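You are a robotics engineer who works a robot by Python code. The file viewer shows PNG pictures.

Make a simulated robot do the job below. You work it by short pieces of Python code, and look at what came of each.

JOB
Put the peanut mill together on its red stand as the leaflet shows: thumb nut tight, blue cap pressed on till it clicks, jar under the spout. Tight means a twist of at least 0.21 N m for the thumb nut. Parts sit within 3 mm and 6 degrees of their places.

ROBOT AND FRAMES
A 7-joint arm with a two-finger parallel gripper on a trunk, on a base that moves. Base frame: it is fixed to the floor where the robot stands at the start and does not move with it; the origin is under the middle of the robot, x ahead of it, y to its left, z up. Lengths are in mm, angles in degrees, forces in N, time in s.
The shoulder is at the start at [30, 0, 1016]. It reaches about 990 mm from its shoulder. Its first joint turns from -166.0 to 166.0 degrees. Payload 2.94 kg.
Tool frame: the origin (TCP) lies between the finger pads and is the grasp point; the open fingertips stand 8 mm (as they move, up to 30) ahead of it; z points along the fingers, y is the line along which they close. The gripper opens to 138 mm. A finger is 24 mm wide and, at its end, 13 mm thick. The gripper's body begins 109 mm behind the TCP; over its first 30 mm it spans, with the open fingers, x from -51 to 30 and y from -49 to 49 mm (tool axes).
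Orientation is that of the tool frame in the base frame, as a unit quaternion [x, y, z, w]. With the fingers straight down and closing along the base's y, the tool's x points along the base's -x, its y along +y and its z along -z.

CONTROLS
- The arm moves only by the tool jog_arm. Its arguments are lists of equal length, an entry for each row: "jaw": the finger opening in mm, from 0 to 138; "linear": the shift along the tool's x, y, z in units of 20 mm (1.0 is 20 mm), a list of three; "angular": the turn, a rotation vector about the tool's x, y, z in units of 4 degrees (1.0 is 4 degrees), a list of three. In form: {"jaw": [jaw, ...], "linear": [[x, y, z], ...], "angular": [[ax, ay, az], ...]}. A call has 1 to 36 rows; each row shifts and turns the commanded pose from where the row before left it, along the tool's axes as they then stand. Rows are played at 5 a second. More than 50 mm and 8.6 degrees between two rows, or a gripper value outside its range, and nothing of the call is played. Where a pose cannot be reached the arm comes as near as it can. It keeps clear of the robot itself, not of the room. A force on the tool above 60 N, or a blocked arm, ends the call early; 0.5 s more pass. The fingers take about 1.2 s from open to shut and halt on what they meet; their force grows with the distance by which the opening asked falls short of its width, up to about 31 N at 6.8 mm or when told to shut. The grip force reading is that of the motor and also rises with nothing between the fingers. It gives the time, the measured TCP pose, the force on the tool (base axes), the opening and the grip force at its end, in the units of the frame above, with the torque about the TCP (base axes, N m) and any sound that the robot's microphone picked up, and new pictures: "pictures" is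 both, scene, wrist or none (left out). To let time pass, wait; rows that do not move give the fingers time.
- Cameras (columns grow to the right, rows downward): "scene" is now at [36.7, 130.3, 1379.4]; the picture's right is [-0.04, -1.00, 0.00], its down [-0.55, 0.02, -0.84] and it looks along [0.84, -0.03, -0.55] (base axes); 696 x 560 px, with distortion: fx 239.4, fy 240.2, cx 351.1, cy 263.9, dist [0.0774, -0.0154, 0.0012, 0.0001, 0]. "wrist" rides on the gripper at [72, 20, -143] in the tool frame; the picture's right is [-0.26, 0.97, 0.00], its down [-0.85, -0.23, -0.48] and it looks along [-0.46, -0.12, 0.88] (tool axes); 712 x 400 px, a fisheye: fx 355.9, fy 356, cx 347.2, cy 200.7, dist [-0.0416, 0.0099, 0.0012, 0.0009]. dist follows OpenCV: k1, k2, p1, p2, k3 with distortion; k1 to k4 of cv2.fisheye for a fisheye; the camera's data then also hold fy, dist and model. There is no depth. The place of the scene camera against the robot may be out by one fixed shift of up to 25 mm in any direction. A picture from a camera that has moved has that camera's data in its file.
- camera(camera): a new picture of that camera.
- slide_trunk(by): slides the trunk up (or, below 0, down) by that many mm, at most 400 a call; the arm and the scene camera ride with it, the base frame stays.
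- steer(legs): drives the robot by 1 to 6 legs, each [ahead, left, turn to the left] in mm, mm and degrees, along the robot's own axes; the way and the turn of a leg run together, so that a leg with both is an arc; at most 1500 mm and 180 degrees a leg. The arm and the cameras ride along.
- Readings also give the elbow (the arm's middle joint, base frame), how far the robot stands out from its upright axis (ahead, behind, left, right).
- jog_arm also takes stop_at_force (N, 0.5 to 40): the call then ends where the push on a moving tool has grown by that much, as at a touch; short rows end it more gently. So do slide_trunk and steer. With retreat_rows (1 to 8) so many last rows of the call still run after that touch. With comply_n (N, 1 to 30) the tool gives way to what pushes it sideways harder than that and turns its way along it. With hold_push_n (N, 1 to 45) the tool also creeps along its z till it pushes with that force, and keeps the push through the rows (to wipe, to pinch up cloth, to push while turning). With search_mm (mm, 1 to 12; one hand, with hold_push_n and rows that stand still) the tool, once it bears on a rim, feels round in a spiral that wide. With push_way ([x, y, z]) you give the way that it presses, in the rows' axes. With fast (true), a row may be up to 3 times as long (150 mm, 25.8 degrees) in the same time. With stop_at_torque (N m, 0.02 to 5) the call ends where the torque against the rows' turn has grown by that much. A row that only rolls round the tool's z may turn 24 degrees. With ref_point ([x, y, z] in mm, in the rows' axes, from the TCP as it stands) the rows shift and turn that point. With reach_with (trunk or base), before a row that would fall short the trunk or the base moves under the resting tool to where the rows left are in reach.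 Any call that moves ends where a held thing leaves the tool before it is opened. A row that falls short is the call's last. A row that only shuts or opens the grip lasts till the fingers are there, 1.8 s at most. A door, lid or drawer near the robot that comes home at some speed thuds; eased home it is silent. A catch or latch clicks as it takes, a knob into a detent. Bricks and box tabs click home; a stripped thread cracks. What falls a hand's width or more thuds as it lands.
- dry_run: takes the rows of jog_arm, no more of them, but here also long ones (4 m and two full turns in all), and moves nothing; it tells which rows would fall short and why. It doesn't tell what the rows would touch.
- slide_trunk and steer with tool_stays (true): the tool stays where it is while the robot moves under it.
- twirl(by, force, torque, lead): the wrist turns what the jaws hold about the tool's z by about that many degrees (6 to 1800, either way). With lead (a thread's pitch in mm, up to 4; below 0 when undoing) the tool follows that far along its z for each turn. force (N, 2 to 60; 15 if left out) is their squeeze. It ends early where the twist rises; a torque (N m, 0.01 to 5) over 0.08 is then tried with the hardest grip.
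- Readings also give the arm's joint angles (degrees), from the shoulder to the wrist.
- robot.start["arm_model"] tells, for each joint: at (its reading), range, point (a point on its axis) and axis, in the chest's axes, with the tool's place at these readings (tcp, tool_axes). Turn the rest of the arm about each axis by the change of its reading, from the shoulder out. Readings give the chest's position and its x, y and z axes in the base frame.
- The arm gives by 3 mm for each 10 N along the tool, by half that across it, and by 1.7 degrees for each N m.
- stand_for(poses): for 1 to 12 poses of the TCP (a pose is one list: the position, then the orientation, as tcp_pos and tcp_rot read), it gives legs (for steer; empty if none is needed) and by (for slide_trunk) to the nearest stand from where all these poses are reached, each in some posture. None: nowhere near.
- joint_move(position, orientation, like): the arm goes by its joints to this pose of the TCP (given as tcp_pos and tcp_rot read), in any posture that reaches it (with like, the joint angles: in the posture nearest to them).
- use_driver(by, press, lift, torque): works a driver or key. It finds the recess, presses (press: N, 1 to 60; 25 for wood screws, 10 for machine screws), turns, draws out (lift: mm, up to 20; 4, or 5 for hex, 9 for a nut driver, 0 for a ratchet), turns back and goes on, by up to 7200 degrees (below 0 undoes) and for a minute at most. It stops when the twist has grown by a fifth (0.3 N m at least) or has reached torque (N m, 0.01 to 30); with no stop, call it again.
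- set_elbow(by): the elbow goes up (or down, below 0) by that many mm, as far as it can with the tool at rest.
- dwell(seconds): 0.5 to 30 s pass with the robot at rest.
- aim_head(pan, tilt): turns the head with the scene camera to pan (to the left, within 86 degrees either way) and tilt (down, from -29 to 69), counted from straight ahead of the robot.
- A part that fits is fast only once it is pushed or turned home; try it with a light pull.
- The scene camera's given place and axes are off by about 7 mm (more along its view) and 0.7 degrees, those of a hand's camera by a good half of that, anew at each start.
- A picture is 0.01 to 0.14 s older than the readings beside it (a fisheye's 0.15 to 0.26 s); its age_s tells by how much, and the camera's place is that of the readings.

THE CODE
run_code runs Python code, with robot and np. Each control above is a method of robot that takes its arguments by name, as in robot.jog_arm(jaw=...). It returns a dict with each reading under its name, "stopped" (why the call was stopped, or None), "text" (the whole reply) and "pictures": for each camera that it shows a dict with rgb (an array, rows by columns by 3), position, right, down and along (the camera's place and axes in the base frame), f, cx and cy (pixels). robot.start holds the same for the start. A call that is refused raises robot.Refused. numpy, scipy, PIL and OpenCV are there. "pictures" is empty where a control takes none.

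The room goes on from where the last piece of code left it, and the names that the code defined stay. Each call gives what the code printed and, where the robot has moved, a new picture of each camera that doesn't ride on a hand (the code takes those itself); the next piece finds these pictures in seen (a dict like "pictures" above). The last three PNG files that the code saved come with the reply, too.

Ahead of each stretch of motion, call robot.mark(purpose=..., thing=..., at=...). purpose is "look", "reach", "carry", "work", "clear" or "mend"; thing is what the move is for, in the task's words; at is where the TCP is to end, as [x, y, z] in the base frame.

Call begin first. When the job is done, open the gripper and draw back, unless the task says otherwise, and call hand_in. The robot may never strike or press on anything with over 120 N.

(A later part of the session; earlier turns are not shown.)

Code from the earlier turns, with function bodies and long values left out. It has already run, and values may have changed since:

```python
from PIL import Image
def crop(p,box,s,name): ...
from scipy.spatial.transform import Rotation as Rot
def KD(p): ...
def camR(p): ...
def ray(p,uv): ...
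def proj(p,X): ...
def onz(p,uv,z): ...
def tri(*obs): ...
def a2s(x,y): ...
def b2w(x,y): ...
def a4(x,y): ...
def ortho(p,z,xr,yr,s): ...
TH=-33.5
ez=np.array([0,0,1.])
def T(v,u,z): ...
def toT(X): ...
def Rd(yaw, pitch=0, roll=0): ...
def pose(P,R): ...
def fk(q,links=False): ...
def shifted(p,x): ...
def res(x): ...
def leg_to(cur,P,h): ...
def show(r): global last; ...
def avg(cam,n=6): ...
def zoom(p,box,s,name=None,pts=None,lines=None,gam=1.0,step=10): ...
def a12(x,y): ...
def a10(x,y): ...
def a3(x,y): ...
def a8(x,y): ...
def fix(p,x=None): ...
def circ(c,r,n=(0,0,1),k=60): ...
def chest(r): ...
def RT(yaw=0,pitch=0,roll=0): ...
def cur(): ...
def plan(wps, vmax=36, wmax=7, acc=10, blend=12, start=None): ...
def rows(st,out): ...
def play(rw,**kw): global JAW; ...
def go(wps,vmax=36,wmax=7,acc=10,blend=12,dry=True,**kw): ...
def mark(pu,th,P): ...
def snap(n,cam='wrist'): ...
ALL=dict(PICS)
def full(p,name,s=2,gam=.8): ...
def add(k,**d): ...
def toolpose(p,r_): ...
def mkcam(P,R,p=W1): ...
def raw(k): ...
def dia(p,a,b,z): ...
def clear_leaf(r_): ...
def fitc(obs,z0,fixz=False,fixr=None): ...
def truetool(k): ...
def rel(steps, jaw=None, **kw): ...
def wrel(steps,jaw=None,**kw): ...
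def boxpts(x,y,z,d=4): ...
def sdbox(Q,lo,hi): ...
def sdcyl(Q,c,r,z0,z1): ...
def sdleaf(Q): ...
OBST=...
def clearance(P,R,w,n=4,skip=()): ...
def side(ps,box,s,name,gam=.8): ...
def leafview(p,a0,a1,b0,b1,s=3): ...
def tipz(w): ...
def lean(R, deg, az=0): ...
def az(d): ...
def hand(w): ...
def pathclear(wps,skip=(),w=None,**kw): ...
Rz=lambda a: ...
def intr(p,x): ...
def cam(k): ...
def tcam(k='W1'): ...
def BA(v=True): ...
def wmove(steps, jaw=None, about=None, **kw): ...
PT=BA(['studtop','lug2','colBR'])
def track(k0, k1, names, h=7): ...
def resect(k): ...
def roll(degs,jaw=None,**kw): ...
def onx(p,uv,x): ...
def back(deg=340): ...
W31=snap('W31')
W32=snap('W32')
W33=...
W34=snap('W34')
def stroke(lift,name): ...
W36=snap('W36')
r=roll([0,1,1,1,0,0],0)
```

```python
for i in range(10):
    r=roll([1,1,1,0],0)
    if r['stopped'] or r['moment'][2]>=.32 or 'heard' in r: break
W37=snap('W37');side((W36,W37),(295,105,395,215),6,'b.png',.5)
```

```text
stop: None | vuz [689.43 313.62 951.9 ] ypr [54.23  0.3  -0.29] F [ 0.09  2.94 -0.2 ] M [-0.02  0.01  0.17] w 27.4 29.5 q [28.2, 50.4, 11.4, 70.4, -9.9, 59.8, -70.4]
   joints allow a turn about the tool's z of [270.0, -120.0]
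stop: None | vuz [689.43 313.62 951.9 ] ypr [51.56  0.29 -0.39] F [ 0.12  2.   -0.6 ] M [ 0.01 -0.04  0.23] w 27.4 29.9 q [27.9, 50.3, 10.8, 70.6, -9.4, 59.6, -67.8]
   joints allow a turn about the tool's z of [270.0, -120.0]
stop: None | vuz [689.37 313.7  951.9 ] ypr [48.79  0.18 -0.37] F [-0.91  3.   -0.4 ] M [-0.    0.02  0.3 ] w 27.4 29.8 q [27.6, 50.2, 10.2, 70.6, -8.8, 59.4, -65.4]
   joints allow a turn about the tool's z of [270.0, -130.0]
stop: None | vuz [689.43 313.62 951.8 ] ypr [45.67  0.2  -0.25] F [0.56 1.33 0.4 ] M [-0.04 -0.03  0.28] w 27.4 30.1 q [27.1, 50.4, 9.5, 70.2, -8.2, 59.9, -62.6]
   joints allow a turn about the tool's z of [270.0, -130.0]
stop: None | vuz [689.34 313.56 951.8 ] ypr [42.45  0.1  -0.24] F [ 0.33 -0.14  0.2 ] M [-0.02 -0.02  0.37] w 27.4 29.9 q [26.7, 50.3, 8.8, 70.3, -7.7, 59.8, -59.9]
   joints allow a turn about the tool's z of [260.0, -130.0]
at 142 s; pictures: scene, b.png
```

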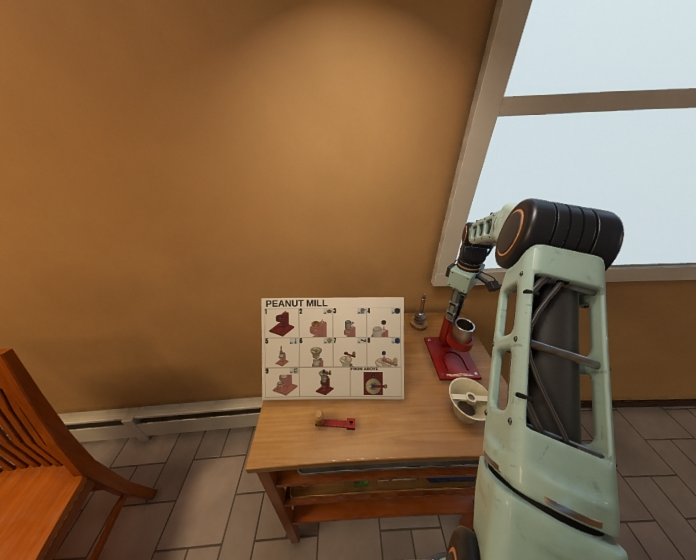

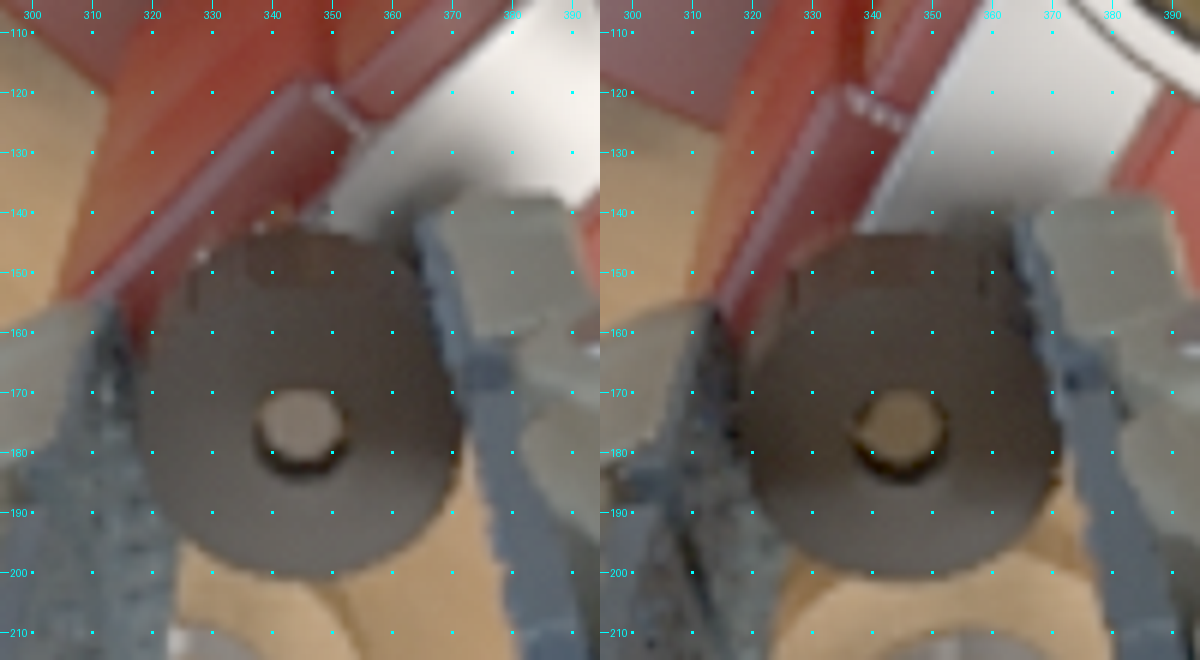

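```python
A0=PT['shafttop']
fitc([(cam('W18'),[(161,21.3),(189.5,54),(180,78),(161,86),(180,29),(140,33)]),(cam('W4'),[(155,156.5),(204.7,205),(190,174),(137,162),(195,230)]),(cam('W8'),[b2w(927,90),b2w(950,170),b2w(1020,210),b2w(945,25)])],790)
def sq(c,a,z,s=4): return np.array([np.r_[c[:2],z]+Rz(a).apply(T(x*s,y*s,0)) for x,y in[(1,1),(1,-1),(-1,-1),(-1,1),(1,1)]])
def augview(a,ks=('W4','W8','W18','W23'),zs=(916,926)):
    ims=[]
    for k in ks:
        w=cam(k);c=proj(w,A0-[0,0,14]);h=26 if k in('W18','W23') else 39
        ims.append(np.array(zoom(ALL[k],(int(c[0])-h,int(c[1])-h,int(c[0])+h,int(c[1])+h),312/h,gam=.7,pts=np.concatenate([proj(w,sq(A0,a,z)) for z in zs]))))
    Image.fromarray(np.vstack([np.hstack(ims[:2]),np.hstack(ims[2:])])).save('a.png')
augview(0)
Image.fromarray(leafview(cam('W21'),0,.3,.35,1,5)).save('b.png')
```

```text
circle [790.2  380.79 792.43] dia 68.52 rms 0.5
at 142 s; pictures: a.png, b.png
```

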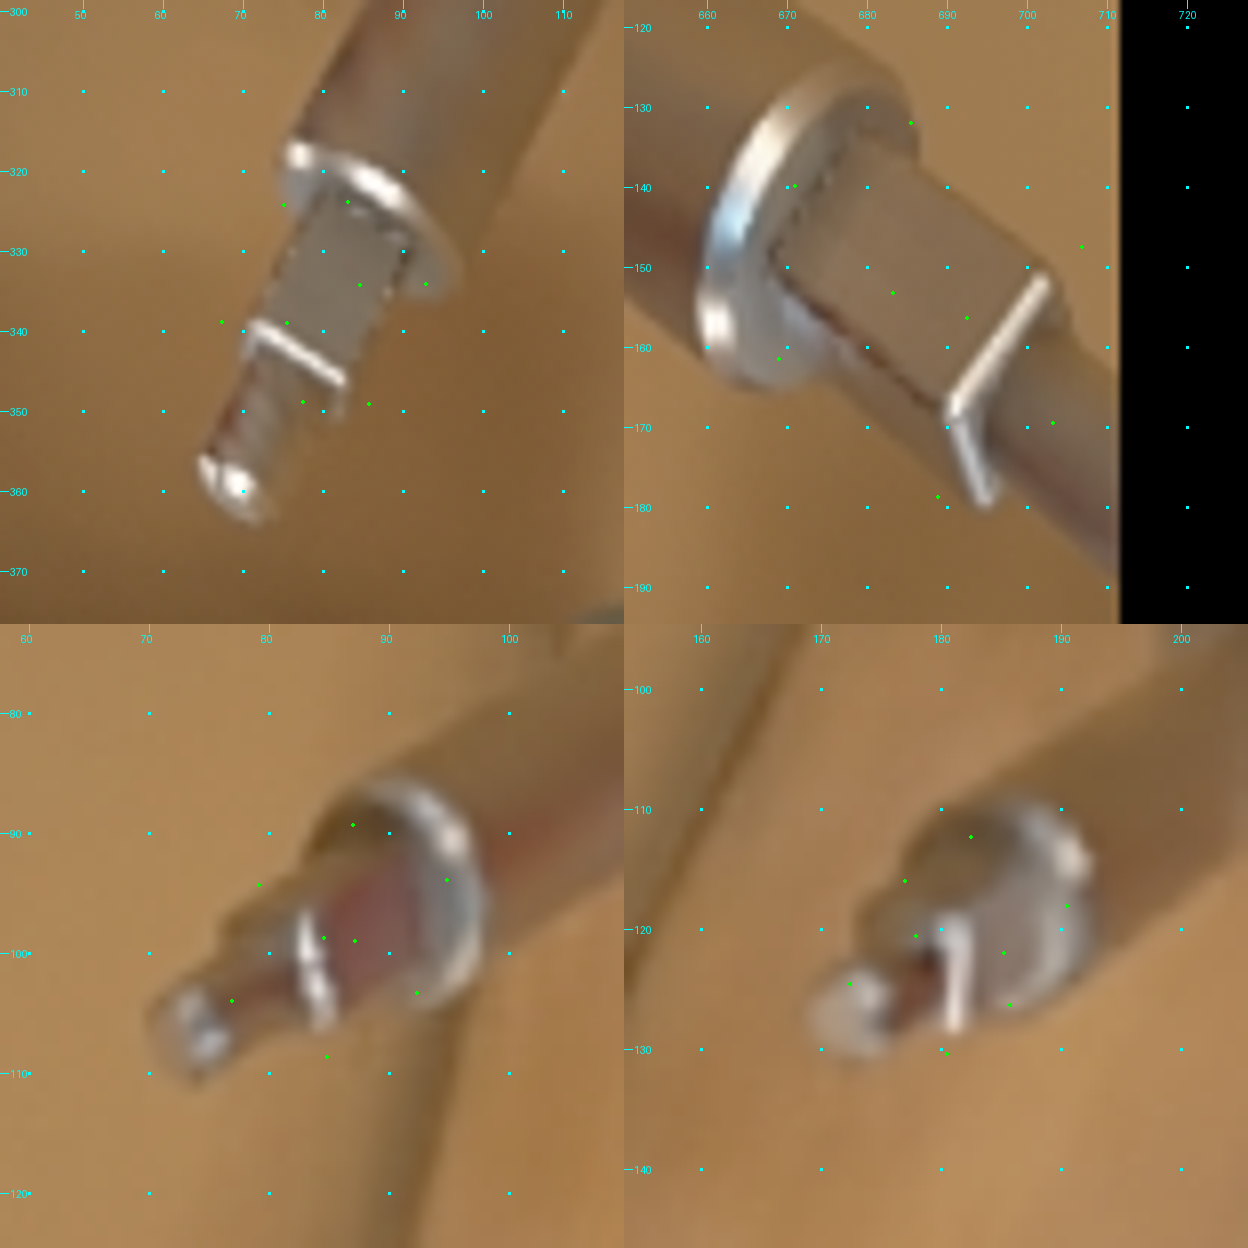

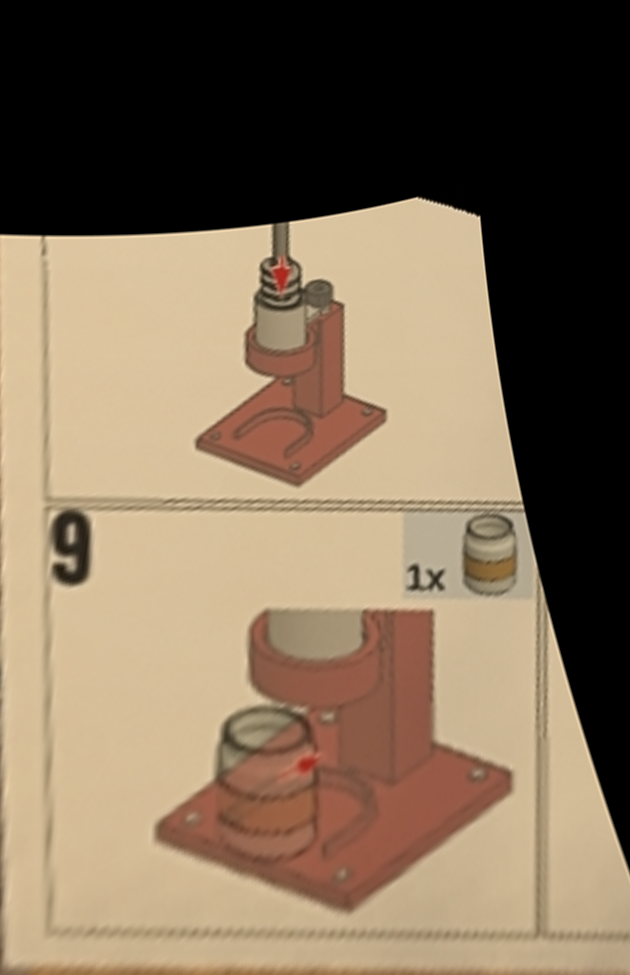

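```python
for k,a,b in[('W4',(71.3,339.2),(82.5,346)),('W8',(702,151.5),(690.8,167.8)),('W8',(690.8,167.8),(694.8,179.5)),('W18',(82.8,96.5),(84.7,106)),('W23',(181.5,119),(181,128.3))]:
    A,B_=onz(cam(k),a,927),onz(cam(k),b,927);print(k,round(az(B_-A)%90,1),np.linalg.norm(B_-A),toT((A+B_)/2))
fitc([(cam('W4'),[(75,318),(78,316),(88,320.5),(97.5,332),(94,336)]),(cam('W8'),[(658.8,155),(662,138),(678,124),(686.5,134),(668,165.5)]),(cam('W18'),[(91,85.3),(98,95),(94,104.5),(83.3,91)])],917)
for y in(10,25,42,70,90):
    for p_ in(0,4,8):
        R=RT(y,p_);P=np.r_[A0[:2],900]-R.apply([0,0,14]);print(y,p_,clearance(P,R,30,2,('auger',)))
```

```text
W4 39.2 6.712956950196192 [787.62 384.84 927.  ]
W8 34.8 6.292350475516885 [787.22 383.68 927.  ]
W8 32.0 6.905154137306113 [786.47 378.96 927.  ]
W18 31.3 7.0345318841920195 [787.88 379.03 927.  ]
W23 26.7 7.204366222401529 [787.85 379.22 927.  ]
circle [790.33 380.55 913.76] dia 15.24 rms 0.41
10 0 [(0.0, 'body', 'casing'), (4.2, 'body', 'wall')]
10 4 [(0.0, 'body', 'casing'), (12.8, 'body', 'wall')]
10 8 [(0.1, 'body', 'casing'), (21.6, 'body', 'wall')]
25 0 [(-4.3, 'body', 'wall'), (6.8, 'body', 'casing')]
25 4 [(3.6, 'body', 'wall'), (6.6, 'body', 'casing')]
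25 8 [(6.6, 'body', 'casing'), (11.8, 'body', 'wall')]
42 0 [(-8.4, 'body', 'wall'), (8.6, 'wrist', 'casing')]
42 4 [(-1.9, 'body', 'wall'), (9.5, 'body', 'casing')]
42 8 [(4.9, 'body', 'wall'), (9.5, 'body', 'casing')]
70 0 [(-1.8, 'body', 'wall'), (4.1, 'body', 'casing')]
70 4 [(1.3, 'body', 'wall'), (3.2, 'body', 'casing')]
70 8 [(3.2, 'body', 'casing'), (3.2, 'wrist', 'casing')]
90 0 [(8.6, 'wrist', 'casing'), (12.2, 'wrist', 'wall')]
90 4 [(-0.4, 'body', 'casing'), (-0.2, 'wrist', 'casing')]
90 8 [(-9.0, 'body', 'casing'), (-8.8, 'wrist', 'casing')]
at 142 s; pictures: none, as the robot has not moved
```

```python
OBST['stud']=lambda Q:sdcyl(Q,(690,314.5),14,905,932)
Ra=RT(32,14);Pa=np.r_[A0[:2],898]-Ra.apply([0,0,12]);print(clearance(Pa,Ra,32,3,('auger',)))
mark('clear','thumb nut',cur()[0]+[0,0,45])
r=play(dict(jaw=[32.],linear=[[0,0,0]],angular=[[0,0,0]]))
P,R=cur();wps=[(P+[0,0,42],),(Pa+T(-30,-15,82),Ra),(Pa+[0,0,62],Ra)];print(pathclear(wps,('stud','column','bridge'),vmax=24,wmax=5,acc=8,blend=8))
mark('reach','auger',Pa)
r=go(wps,vmax=24,wmax=5,acc=8,blend=8)
W38=snap('W38');S38=snap('S38','scene');full(W38,'a.png');zoom(W38,(280,60,420,220),7,'b.png',gam=.7)
```

```text
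[(8.4, 'body', 'casing'), (18.3, 'f-', 'casing'), (19.7, 'body', 'wall')]
stop: None | vuz [689.4  313.48 951.9 ] ypr [42.1   0.11 -0.12] F [ 1.44 -0.    0.4 ] M [-0.01 -0.03  0.  ] w 31.7 0.0 q [26.7, 50.3, 8.7, 70.2, -7.6, 59.8, -59.4]
   mean force [-0.19, -0.12, -0.2]
   joints allow a turn about the tool's z of [260.0, -130.0]
([((8.2, 'f-', 'auger'), 10), ((8.6, 'body', 'casing'), 9), ((9.3, 'body', 'casing'), 8), ((9.9, 'f+', 'housing'), 0), ((10.7, 'f+', 'housing'), 1)], 11)
stop: None | vuz [787.3  379.72 972.4 ] ypr [31.73 14.02  0.33] F [ 0.3  -0.28  0.  ] M [-0.02  0.02 -0.01] w 31.7 0.0 q [23.6, 55.6, 12.1, 58.4, 0.9, 57.6, -49.7]
   joints allow a turn about the tool's z of [240.0, -140.0]
at 145 s; pictures: scene, a.png, b.png
```

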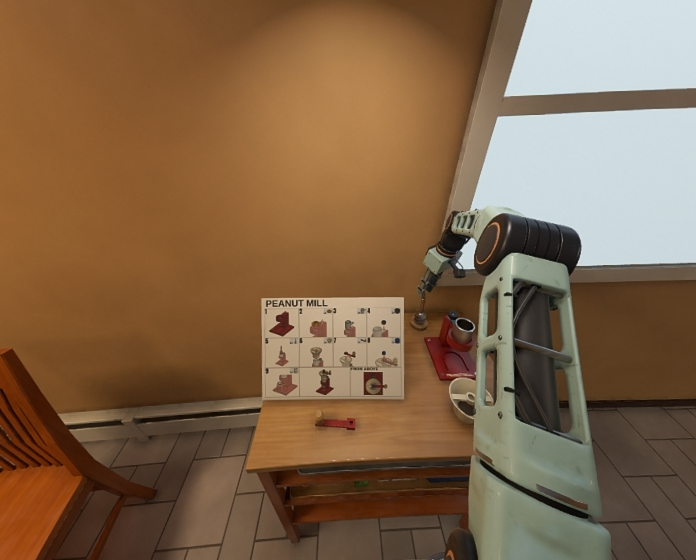

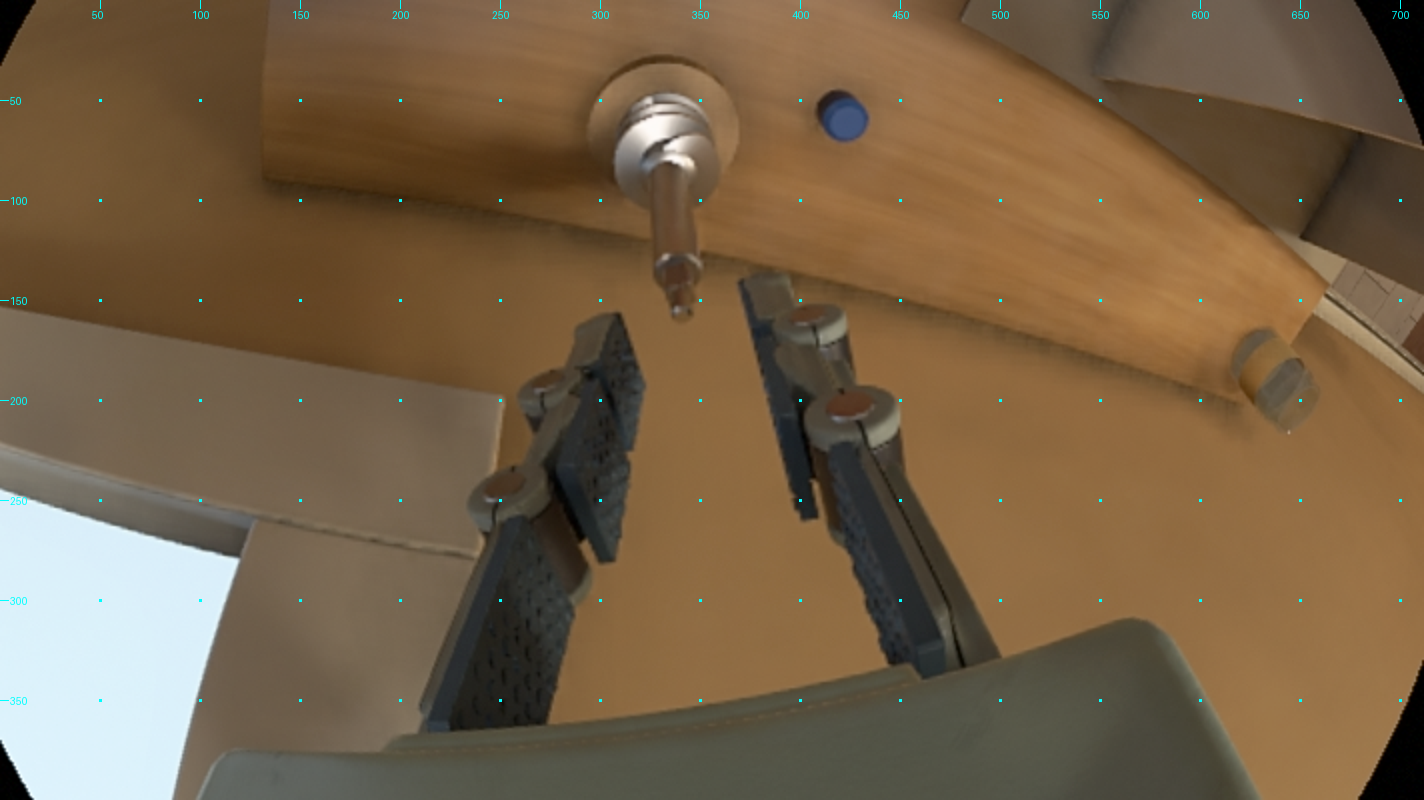

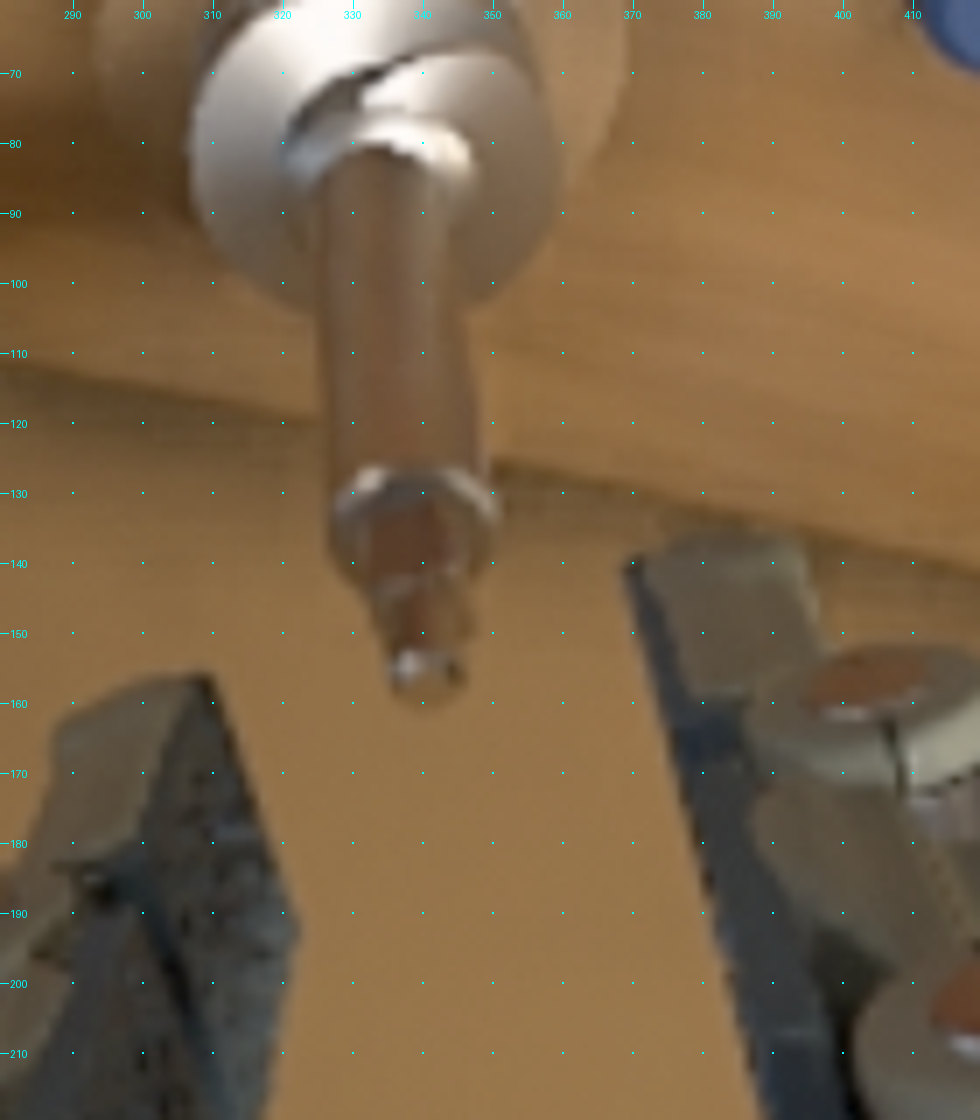

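```python
add('W38',shafttop=(340.7,157),cap=b2w(846.5,122),casing=b2w(504,395))
PT=BA(['shafttop','cap','casing'])
A0=PT['shafttop'];Pt,Rt=truetool('W38');print(toT(Pt),toT(Pt-cur()[0]))
w=cam('W38');print(toT(onz(w,(340.7,157),936.2)),toT(onz(w,b2w(663,133),792.4)))
Pa=np.r_[A0[:2],898]-Ra.apply([0,0,12]);dP=Pa-Pt;print(toT(dP),Rz(-32).apply(toT(dP)))
```

```text
{'S': array([ 3.44, 13.76,  1.95, -0.05, -0.53,  0.01]), 'W': array([ 1.3 ,  1.63, -4.02, -0.34,  0.21,  0.21])} {'W': array([ 0.,  0.,  0., -0.]), 'S': array([-0.,  0.,  0., -0.])} 176.2 cam in tool [  73.82   20.18 -147.12]
shafttop [790.3  380.55 936.48] {'S1': 0.1, 'S0': 0.0, 'W2': 0.6, 'W4': 0.1, 'S7': 0.8, 'W18': 0.3, 'S18': 0.2, 'W23': 0.5, 'W38': 0.6}
cap [760.32 458.67 792.53] {'S1': 0.1, 'S0': 0.1, 'W3': 0.8, 'W4': 0.5, 'W5': 0.5, 'W7': 1.0, 'W18': 0.3, 'W23': 0.3, 'W38': 0.4}
casing [829.77 336.05 939.1 ] {'W3': 1.6, 'W2': 0.3, 'S0': 0.3, 'S1': 0.4, 'W7': 1.6, 'W12': 0.3, 'W18': 0.2, 'S18': 0.3, 'W23': 1.1, 'W38': 0.6}
[786.14 379.41 972.49] [-1.16 -0.31  0.09]
[790.84 380.55 936.2 ] [790.55 380.02 792.4 ]
[  1.7   -0.4  -62.84] [  1.23  -1.24 -62.84]
at 145 s; pictures: none, as the robot has not moved
```

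```python
P,R=cur()
r=go([(P+T(1.8,-.5,-20),Ra,26),(P+T(1.8,-.5,-62),Ra,26)],vmax=16,acc=7,blend=4)
W39=snap('W39')
if r['stopped'] is None and np.linalg.norm(r['force'])<2.5:
    r=rel([[0,0,0]],0)
W40=snap('W40');side((W39,W40),(285,30,405,250),5,'b.png',.7)
```

```text
stop: None | vuz [789.86 380.57 909.3 ] ypr [32.53 14.14 -0.57] F [ 1.53  0.41 -0.1 ] M [ 0.02 -0.03  0.  ] w 25.8 0.0 q [23.5, 60.0, 11.9, 60.6, 0.4, 50.6, -51.0]
   joints allow a turn about the tool's z of [250.0, -140.0]
stop: None | vuz [789.91 380.49 909.5 ] ypr [32.53 14.14 -0.57] F [-0.52  0.61 -0.1 ] M [-0.02 -0.01  0.01] w 15.0 30.6 q [23.5, 59.9, 11.9, 60.6, 0.3, 50.5, -51.0]
   mean force [0.01, 0.22, 0.06]
   joints allow a turn about the tool's z of [250.0, -140.0]
at 148 s; pictures: scene, b.png
```

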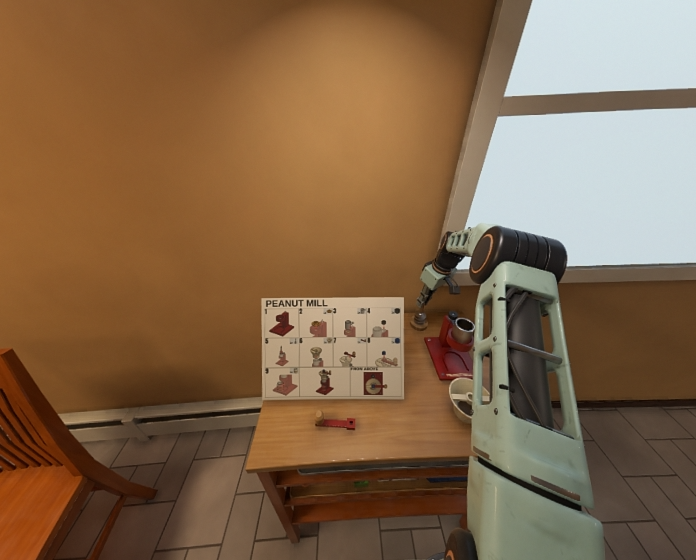

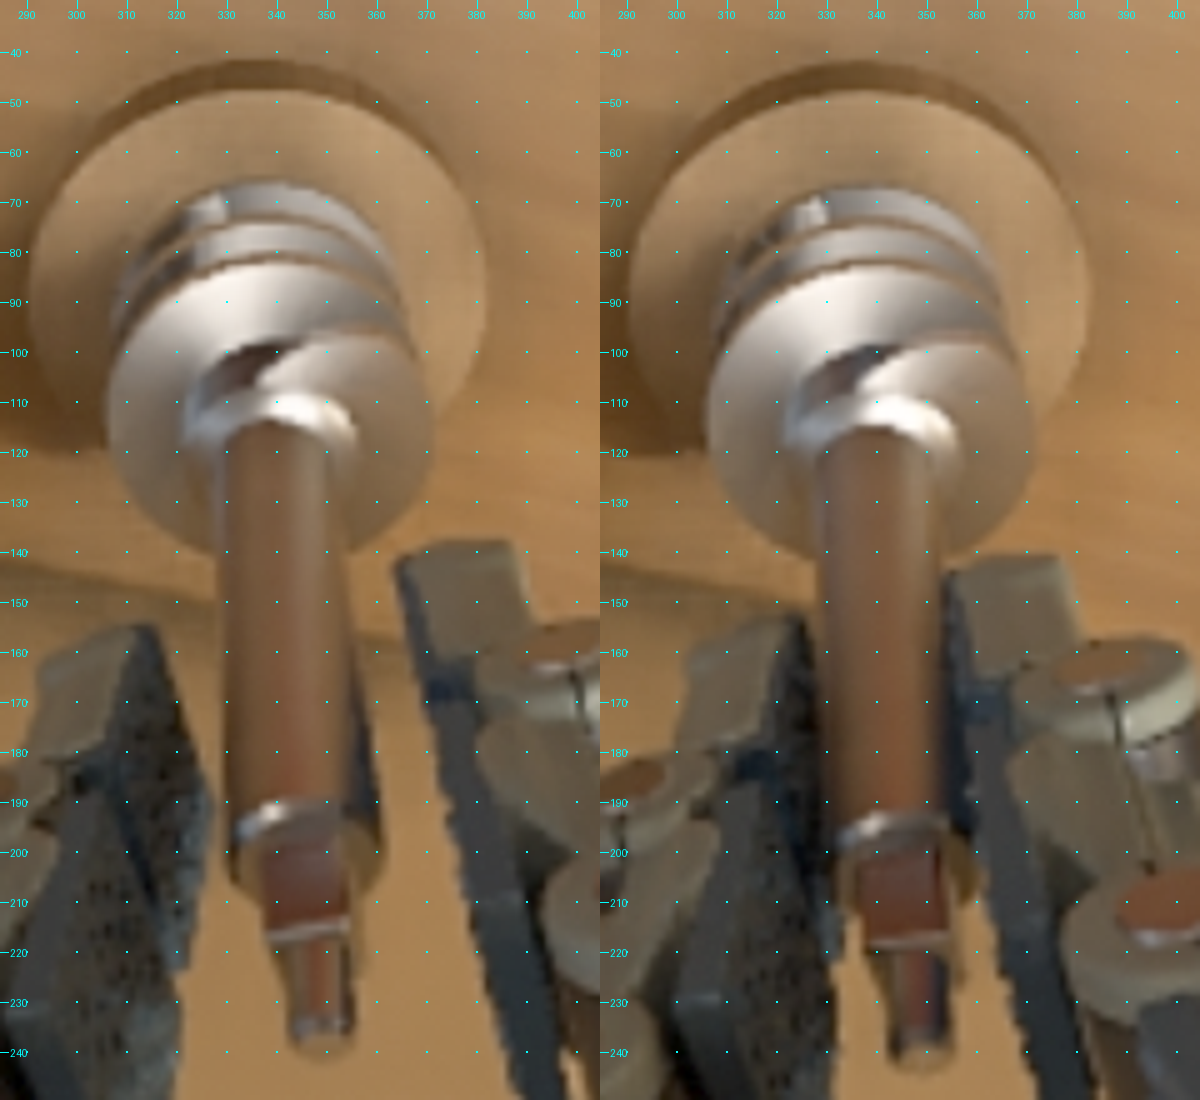

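```python
w=cam('W40');Pt,Rt=truetool('W40')
dz=3.0
A,B_=onz(w,(338,218.3),927+dz),onz(w,(353.8,217),927+dz);sqa=az(B_-A)%90;print('square',sqa,np.linalg.norm(B_-A))
w9=cam('W39');A,B_=onz(w9,(338.3,216.8),927+dz),onz(w9,(354.3,214.2),927+dz);print('before',az(B_-A)%90)
for z in(0,3,6):print(toT(onz(w9,(349,236),936.3+z)),toT(onz(w9,(336.1,89.5),792.4+z)),toT(onz(w,(348.9,238.3),936.3+z)))
top=onz(w,(348.9,238.3),936.3+dz);tip=onz(w,(336.3,89.7),792.4+dz)-[0,0,12]
P,R=cur();tipT=Rt.inv().apply(tip-Pt);topT=Rt.inv().apply(top-Pt);print(tipT,topT)
HELD=Rt.inv().apply(np.concatenate([circ(tip+[0,0,z],r_) for z,r_ in((0,5),(12,21),(35,21),(58,21),(80,7))])-Pt)
Rp=Rz(.8-sqa)*R;C0=T(620,313.5,0);Pp=C0+[0,0,972]-Rp.apply(tipT);print(toT(Pp))
wps=[(P+[0,0,45],),(T(760,378,1060),R),(Pp+T(70,35,18),Rp),(Pp+T(8,4,12),Rp),(Pp,Rp)];kw=dict(vmax=26,acc=5,blend=10)
print(pathclear(wps,('auger','table'),15,**kw));print(pathclear(wps,('auger','table','casing','wall'),15,**kw))
```

```text
square 20.79453775329597 6.5868150522931765
before 27.153850859902548
[789.22 380.14 936.3 ] [790.12 380.15 792.4 ] [790.77 380.51 936.3 ]
[786.08 378.93 939.3 ] [788.84 379.66 795.4 ] [787.58 379.29 939.3 ]
[782.94 377.72 942.3 ] [787.56 379.17 798.4 ] [784.39 378.07 942.3 ]
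[ 31.31   0.97 122.22] [ -5.35  -0.16 -29.31]
[ 620.43  313.85 1098.17]
([((9.5, 'body', 'casing'), 0), ((9.5, 'body', 'casing'), 1), ((9.5, 'body', 'casing'), 2), ((9.8, 'body', 'casing'), 3), ((12.0, 'body', 'casing'), 4)], 19)
([((16.0, 'held', 'housing'), 18), ((17.5, 'held', 'housing'), 17), ((22.1, 'held', 'housing'), 16), ((26.9, 'held', 'housing'), 15), ((29.3, 'held', 'housing'), 14)], 19)
at 148 s; pictures: none, as the robot has not moved
```

```python
def align(a,b):
    a=a/np.linalg.norm(a);b=b/np.linalg.norm(b);c=np.cross(a,b);return Rot.from_rotvec(c/np.linalg.norm(c)*np.arcsin(np.linalg.norm(c)))
tip=onz(w,(336.3,89.7),792.4)-[0,0,12];top=tip+T(1.55,.35,156)
tipT=Rt.inv().apply(tip-Pt);topT=Rt.inv().apply(top-Pt);print(tipT,topT)
Rp=Rz(.8-22.5)*R;Rp=align(Rp.apply(topT-tipT),ez)*Rp;Pp=C0+[0,0,972]-Rp.apply(tipT);print(toT(Pp))
wps=[(P+[0,0,45],),(T(760,378,1060),R),(Pp+T(70,35,18),Rp),(Pp+T(8,4,12),Rp),(Pp,Rp)]
mark('carry','auger',Pp-[0,0,80])
r=go(wps,**kw)
W41=snap('W41');S41=snap('S41','scene');full(W41,'a.png');side((W40,W41),(275,20,405,255),5,'b.png',.7);zoom(S41,(410,250,520,370),9,'c.png',gam=.7)
```

```text
[ 30.74   0.73 125.46] [ -8.85  -1.37 -25.42]
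[ 617.74  314.1  1101.16]
stop: None | vuz [ 616.87  312.72 1101.  ] ypr [10.55 14.42 -0.59] F [-0.08 -0.42 -3.  ] M [ 0.01 -0.   -0.03] w 15.0 31.3 q [34.5, 22.1, 7.3, 93.8, 7.3, 52.7, -42.4]
   joints allow a turn about the tool's z of [250.0, -180.0]
at 152 s; pictures: scene, a.png, b.png, c.png
```

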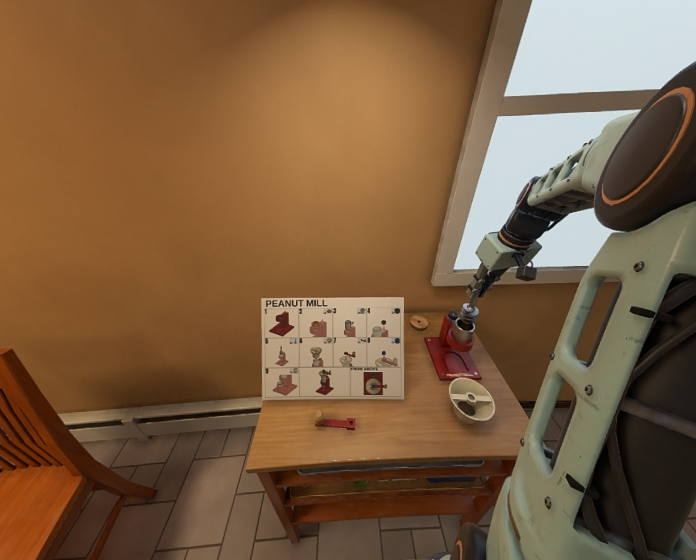

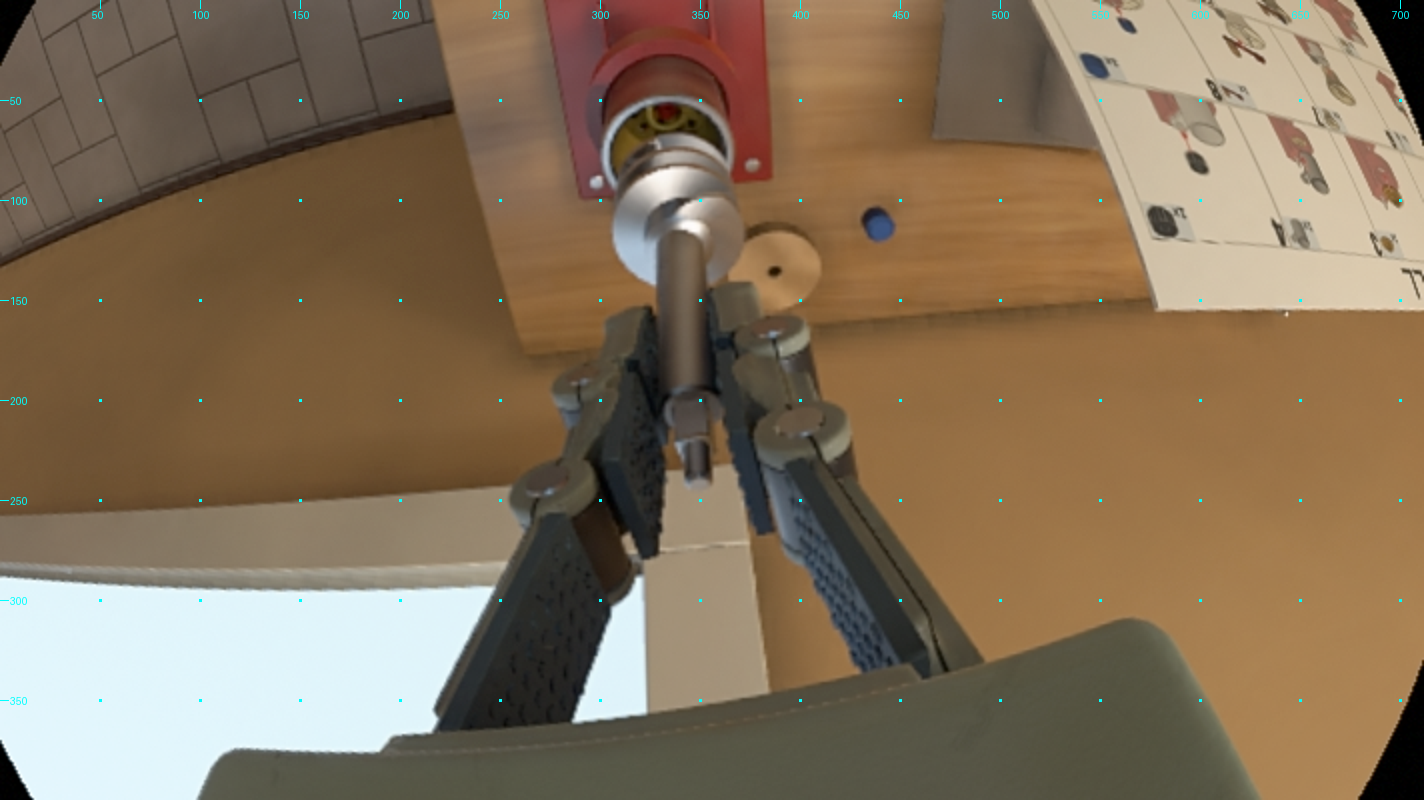

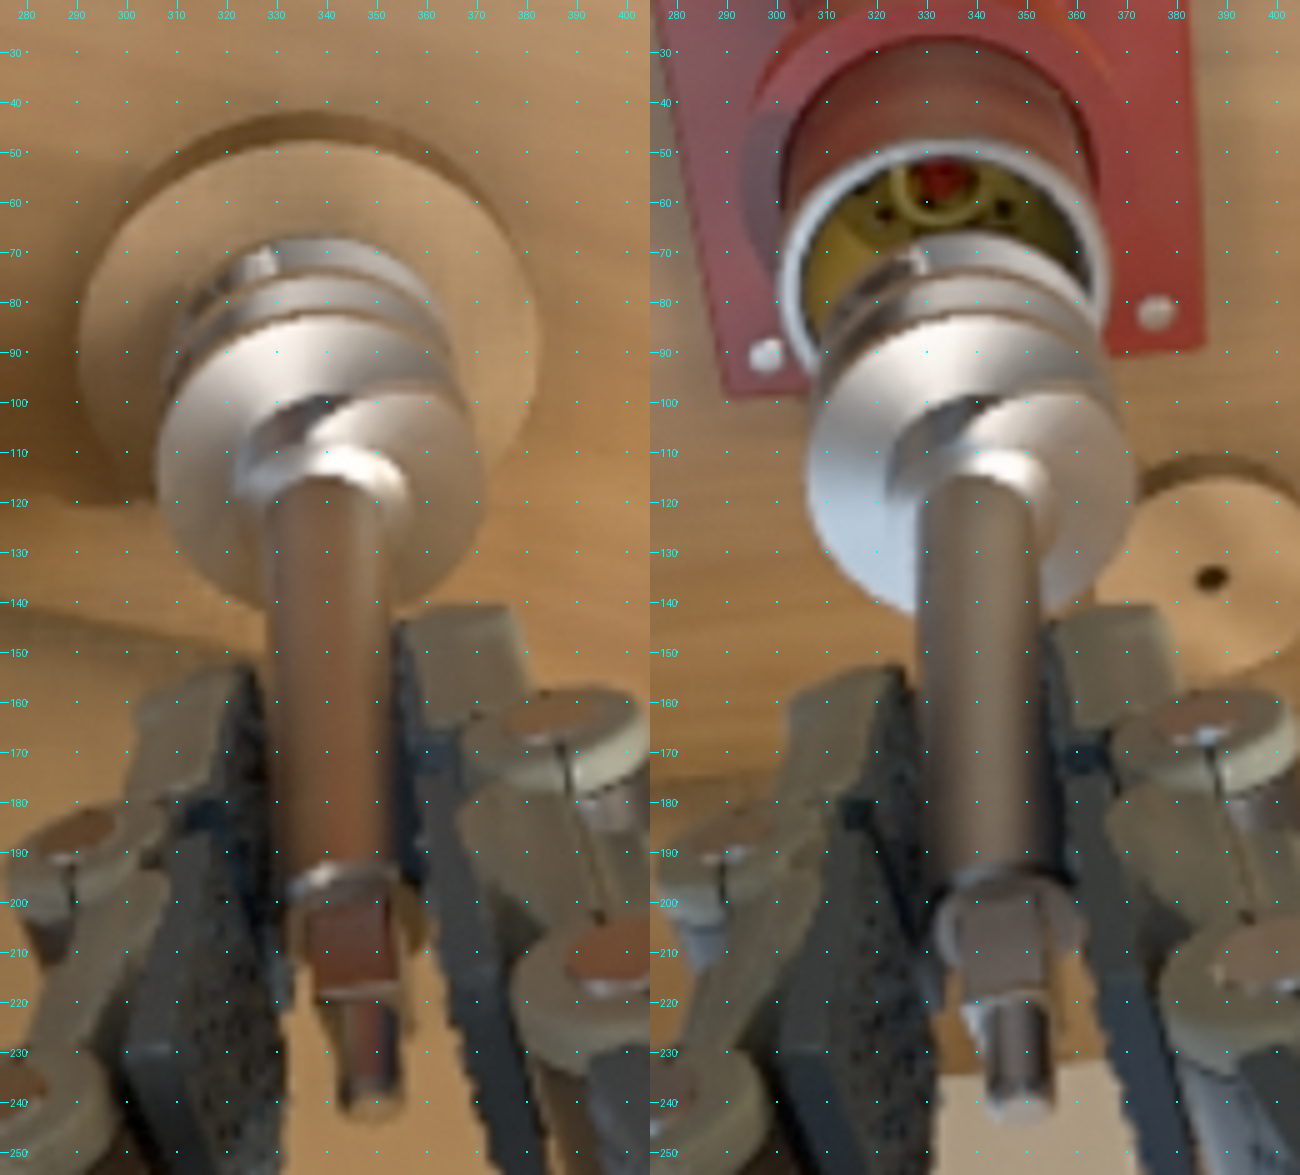

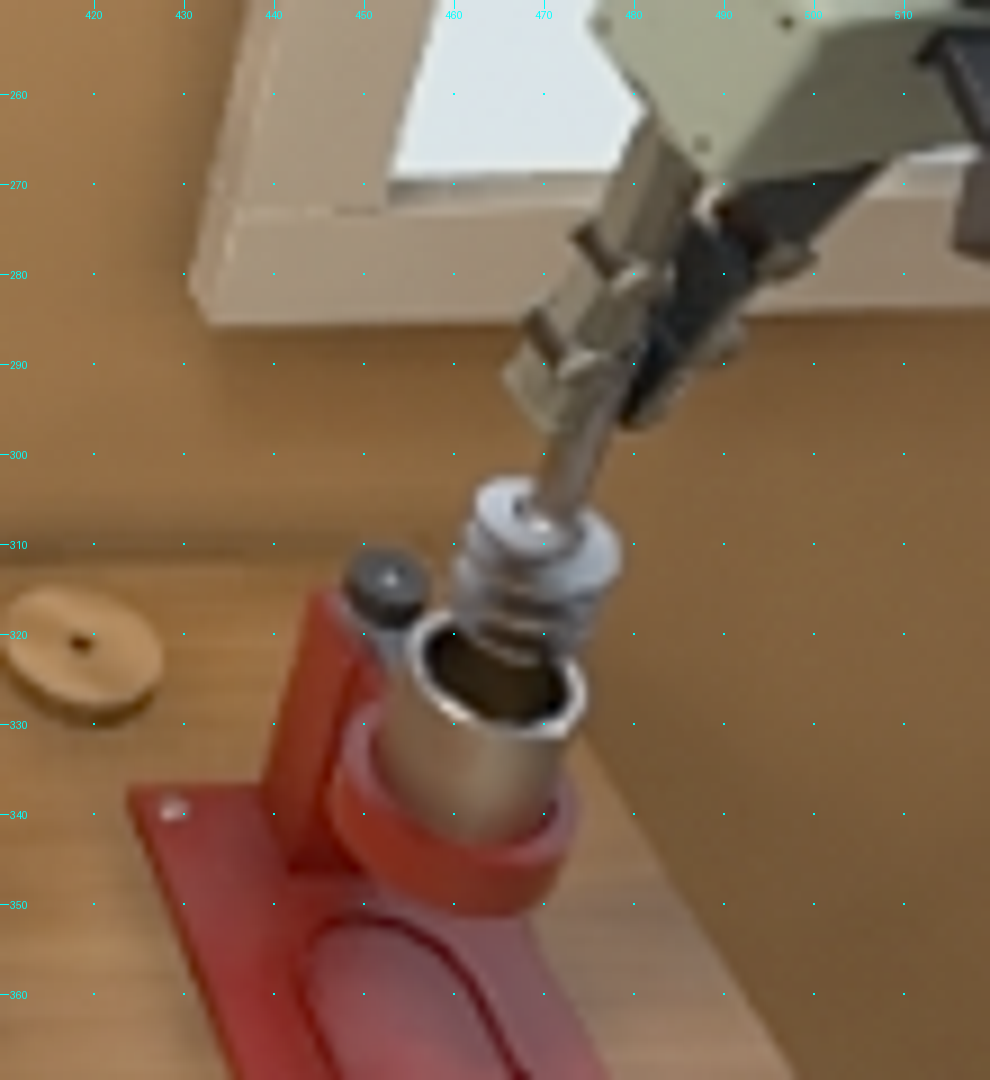

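```python
add('W41',sBR=(298,90.7),sBL=(376,82),cap=b2w(879.5,227),lTR=b2w(1155,310),boss3=(333,55.2))
PT=BA(['boss3','ring','sBL','sBR'])
w=cam('W41');Pt,Rt=truetool('W41')
hc,_=fitc([(w,[(300.3,80),(333,47.3),(366.5,77),(309,57.5),(356,56),(303,92)])],955,True)
print(toT(Pt+Rt.apply(tipT)),toT(Pt+Rt.apply(topT)),toT(onz(w,(333,55.2),905.3)))
```

```text
{'S': array([ 3.92, 13.64,  2.12, -0.06, -0.55,  0.03]), 'W': array([ 1.2 ,  1.61, -3.97, -0.35,  0.24,  0.22])} {'W': array([ 0.,  0.,  0., -0.]), 'S': array([-0.,  0.,  0., -0.])} 187.6 cam in tool [  73.84   20.08 -147.06]
boss3 [619.64 313.77 907.18] {'W15': 0.1, 'W14': 0.3, 'W41': 0.4}
ring [619.74 313.78 905.77] {'S1': 0.6, 'S0': 0.4, 'W1': 0.1, 'W3': 0.1, 'W2': 0.2, 'W7': 0.4, 'S7': 0.5}
sBL [704.46 366.99 790.24] {'S1': 0.2, 'S0': 0.6, 'W3': 0.2, 'W4': 0.3, 'W5': 0.5, 'W7': 0.5, 'S7': 0.3, 'W8': 0.2, 'W15': 0.3, 'S18': 0.4, 'W23': 0.4, 'W24': 0.3, 'W25': 0.2, 'W26': 0.4, 'W41': 0.2}
sBR [706.12 262.64 790.23] {'W1': 0.1, 'W0': 0.5, 'S0': 0.4, 'W3': 0.1, 'W2': 0.4, 'W7': 0.3, 'W23': 0.2, 'W24': 0.1, 'W25': 0.1, 'W26': 0.3, 'W41': 0.1}
circle [623.36 312.36 955.  ] dia 54.66 rms 0.27
[619.67 314.12 973.49] [ 619.92  313.23 1129.5 ] [620.09 314.03 905.3 ]
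at 152 s; pictures: none, as the robot has not moved
```

```python
r=wmove([(.3,-.3,-5)]+[(0,0,-5)]*12+[(0,0,-3)]*8,stop_at_force=4)
W42=snap('W42');S42=snap('S42','scene');side((W41,W42),(275,20,405,255),5,'b.png',.7);zoom(S42,(410,260,520,380),9,'c.png',gam=.7)
```

```text
stop: stopped in row 20: the force on the tool changed by as much as was asked; the commanded pose now lies on the row's line, as far along as the tool got | vuz [ 619.17  313.05 1024.6 ] ypr [10.55 14.42 -0.59] F [ 0.28 -0.06 -1.5 ] M [ 0.    0.   -0.02] w 15.0 30.6 q [34.4, 27.8, 7.4, 99.0, 7.8, 42.0, -44.0]
   joints allow a turn about the tool's z of [250.0, -180.0]
   stopped in row 20 the force on the tool changed by as much as was asked; the commanded pose now lies on the row's line, as far along as the tool got
at 156 s; pictures: scene, b.png, c.png
```

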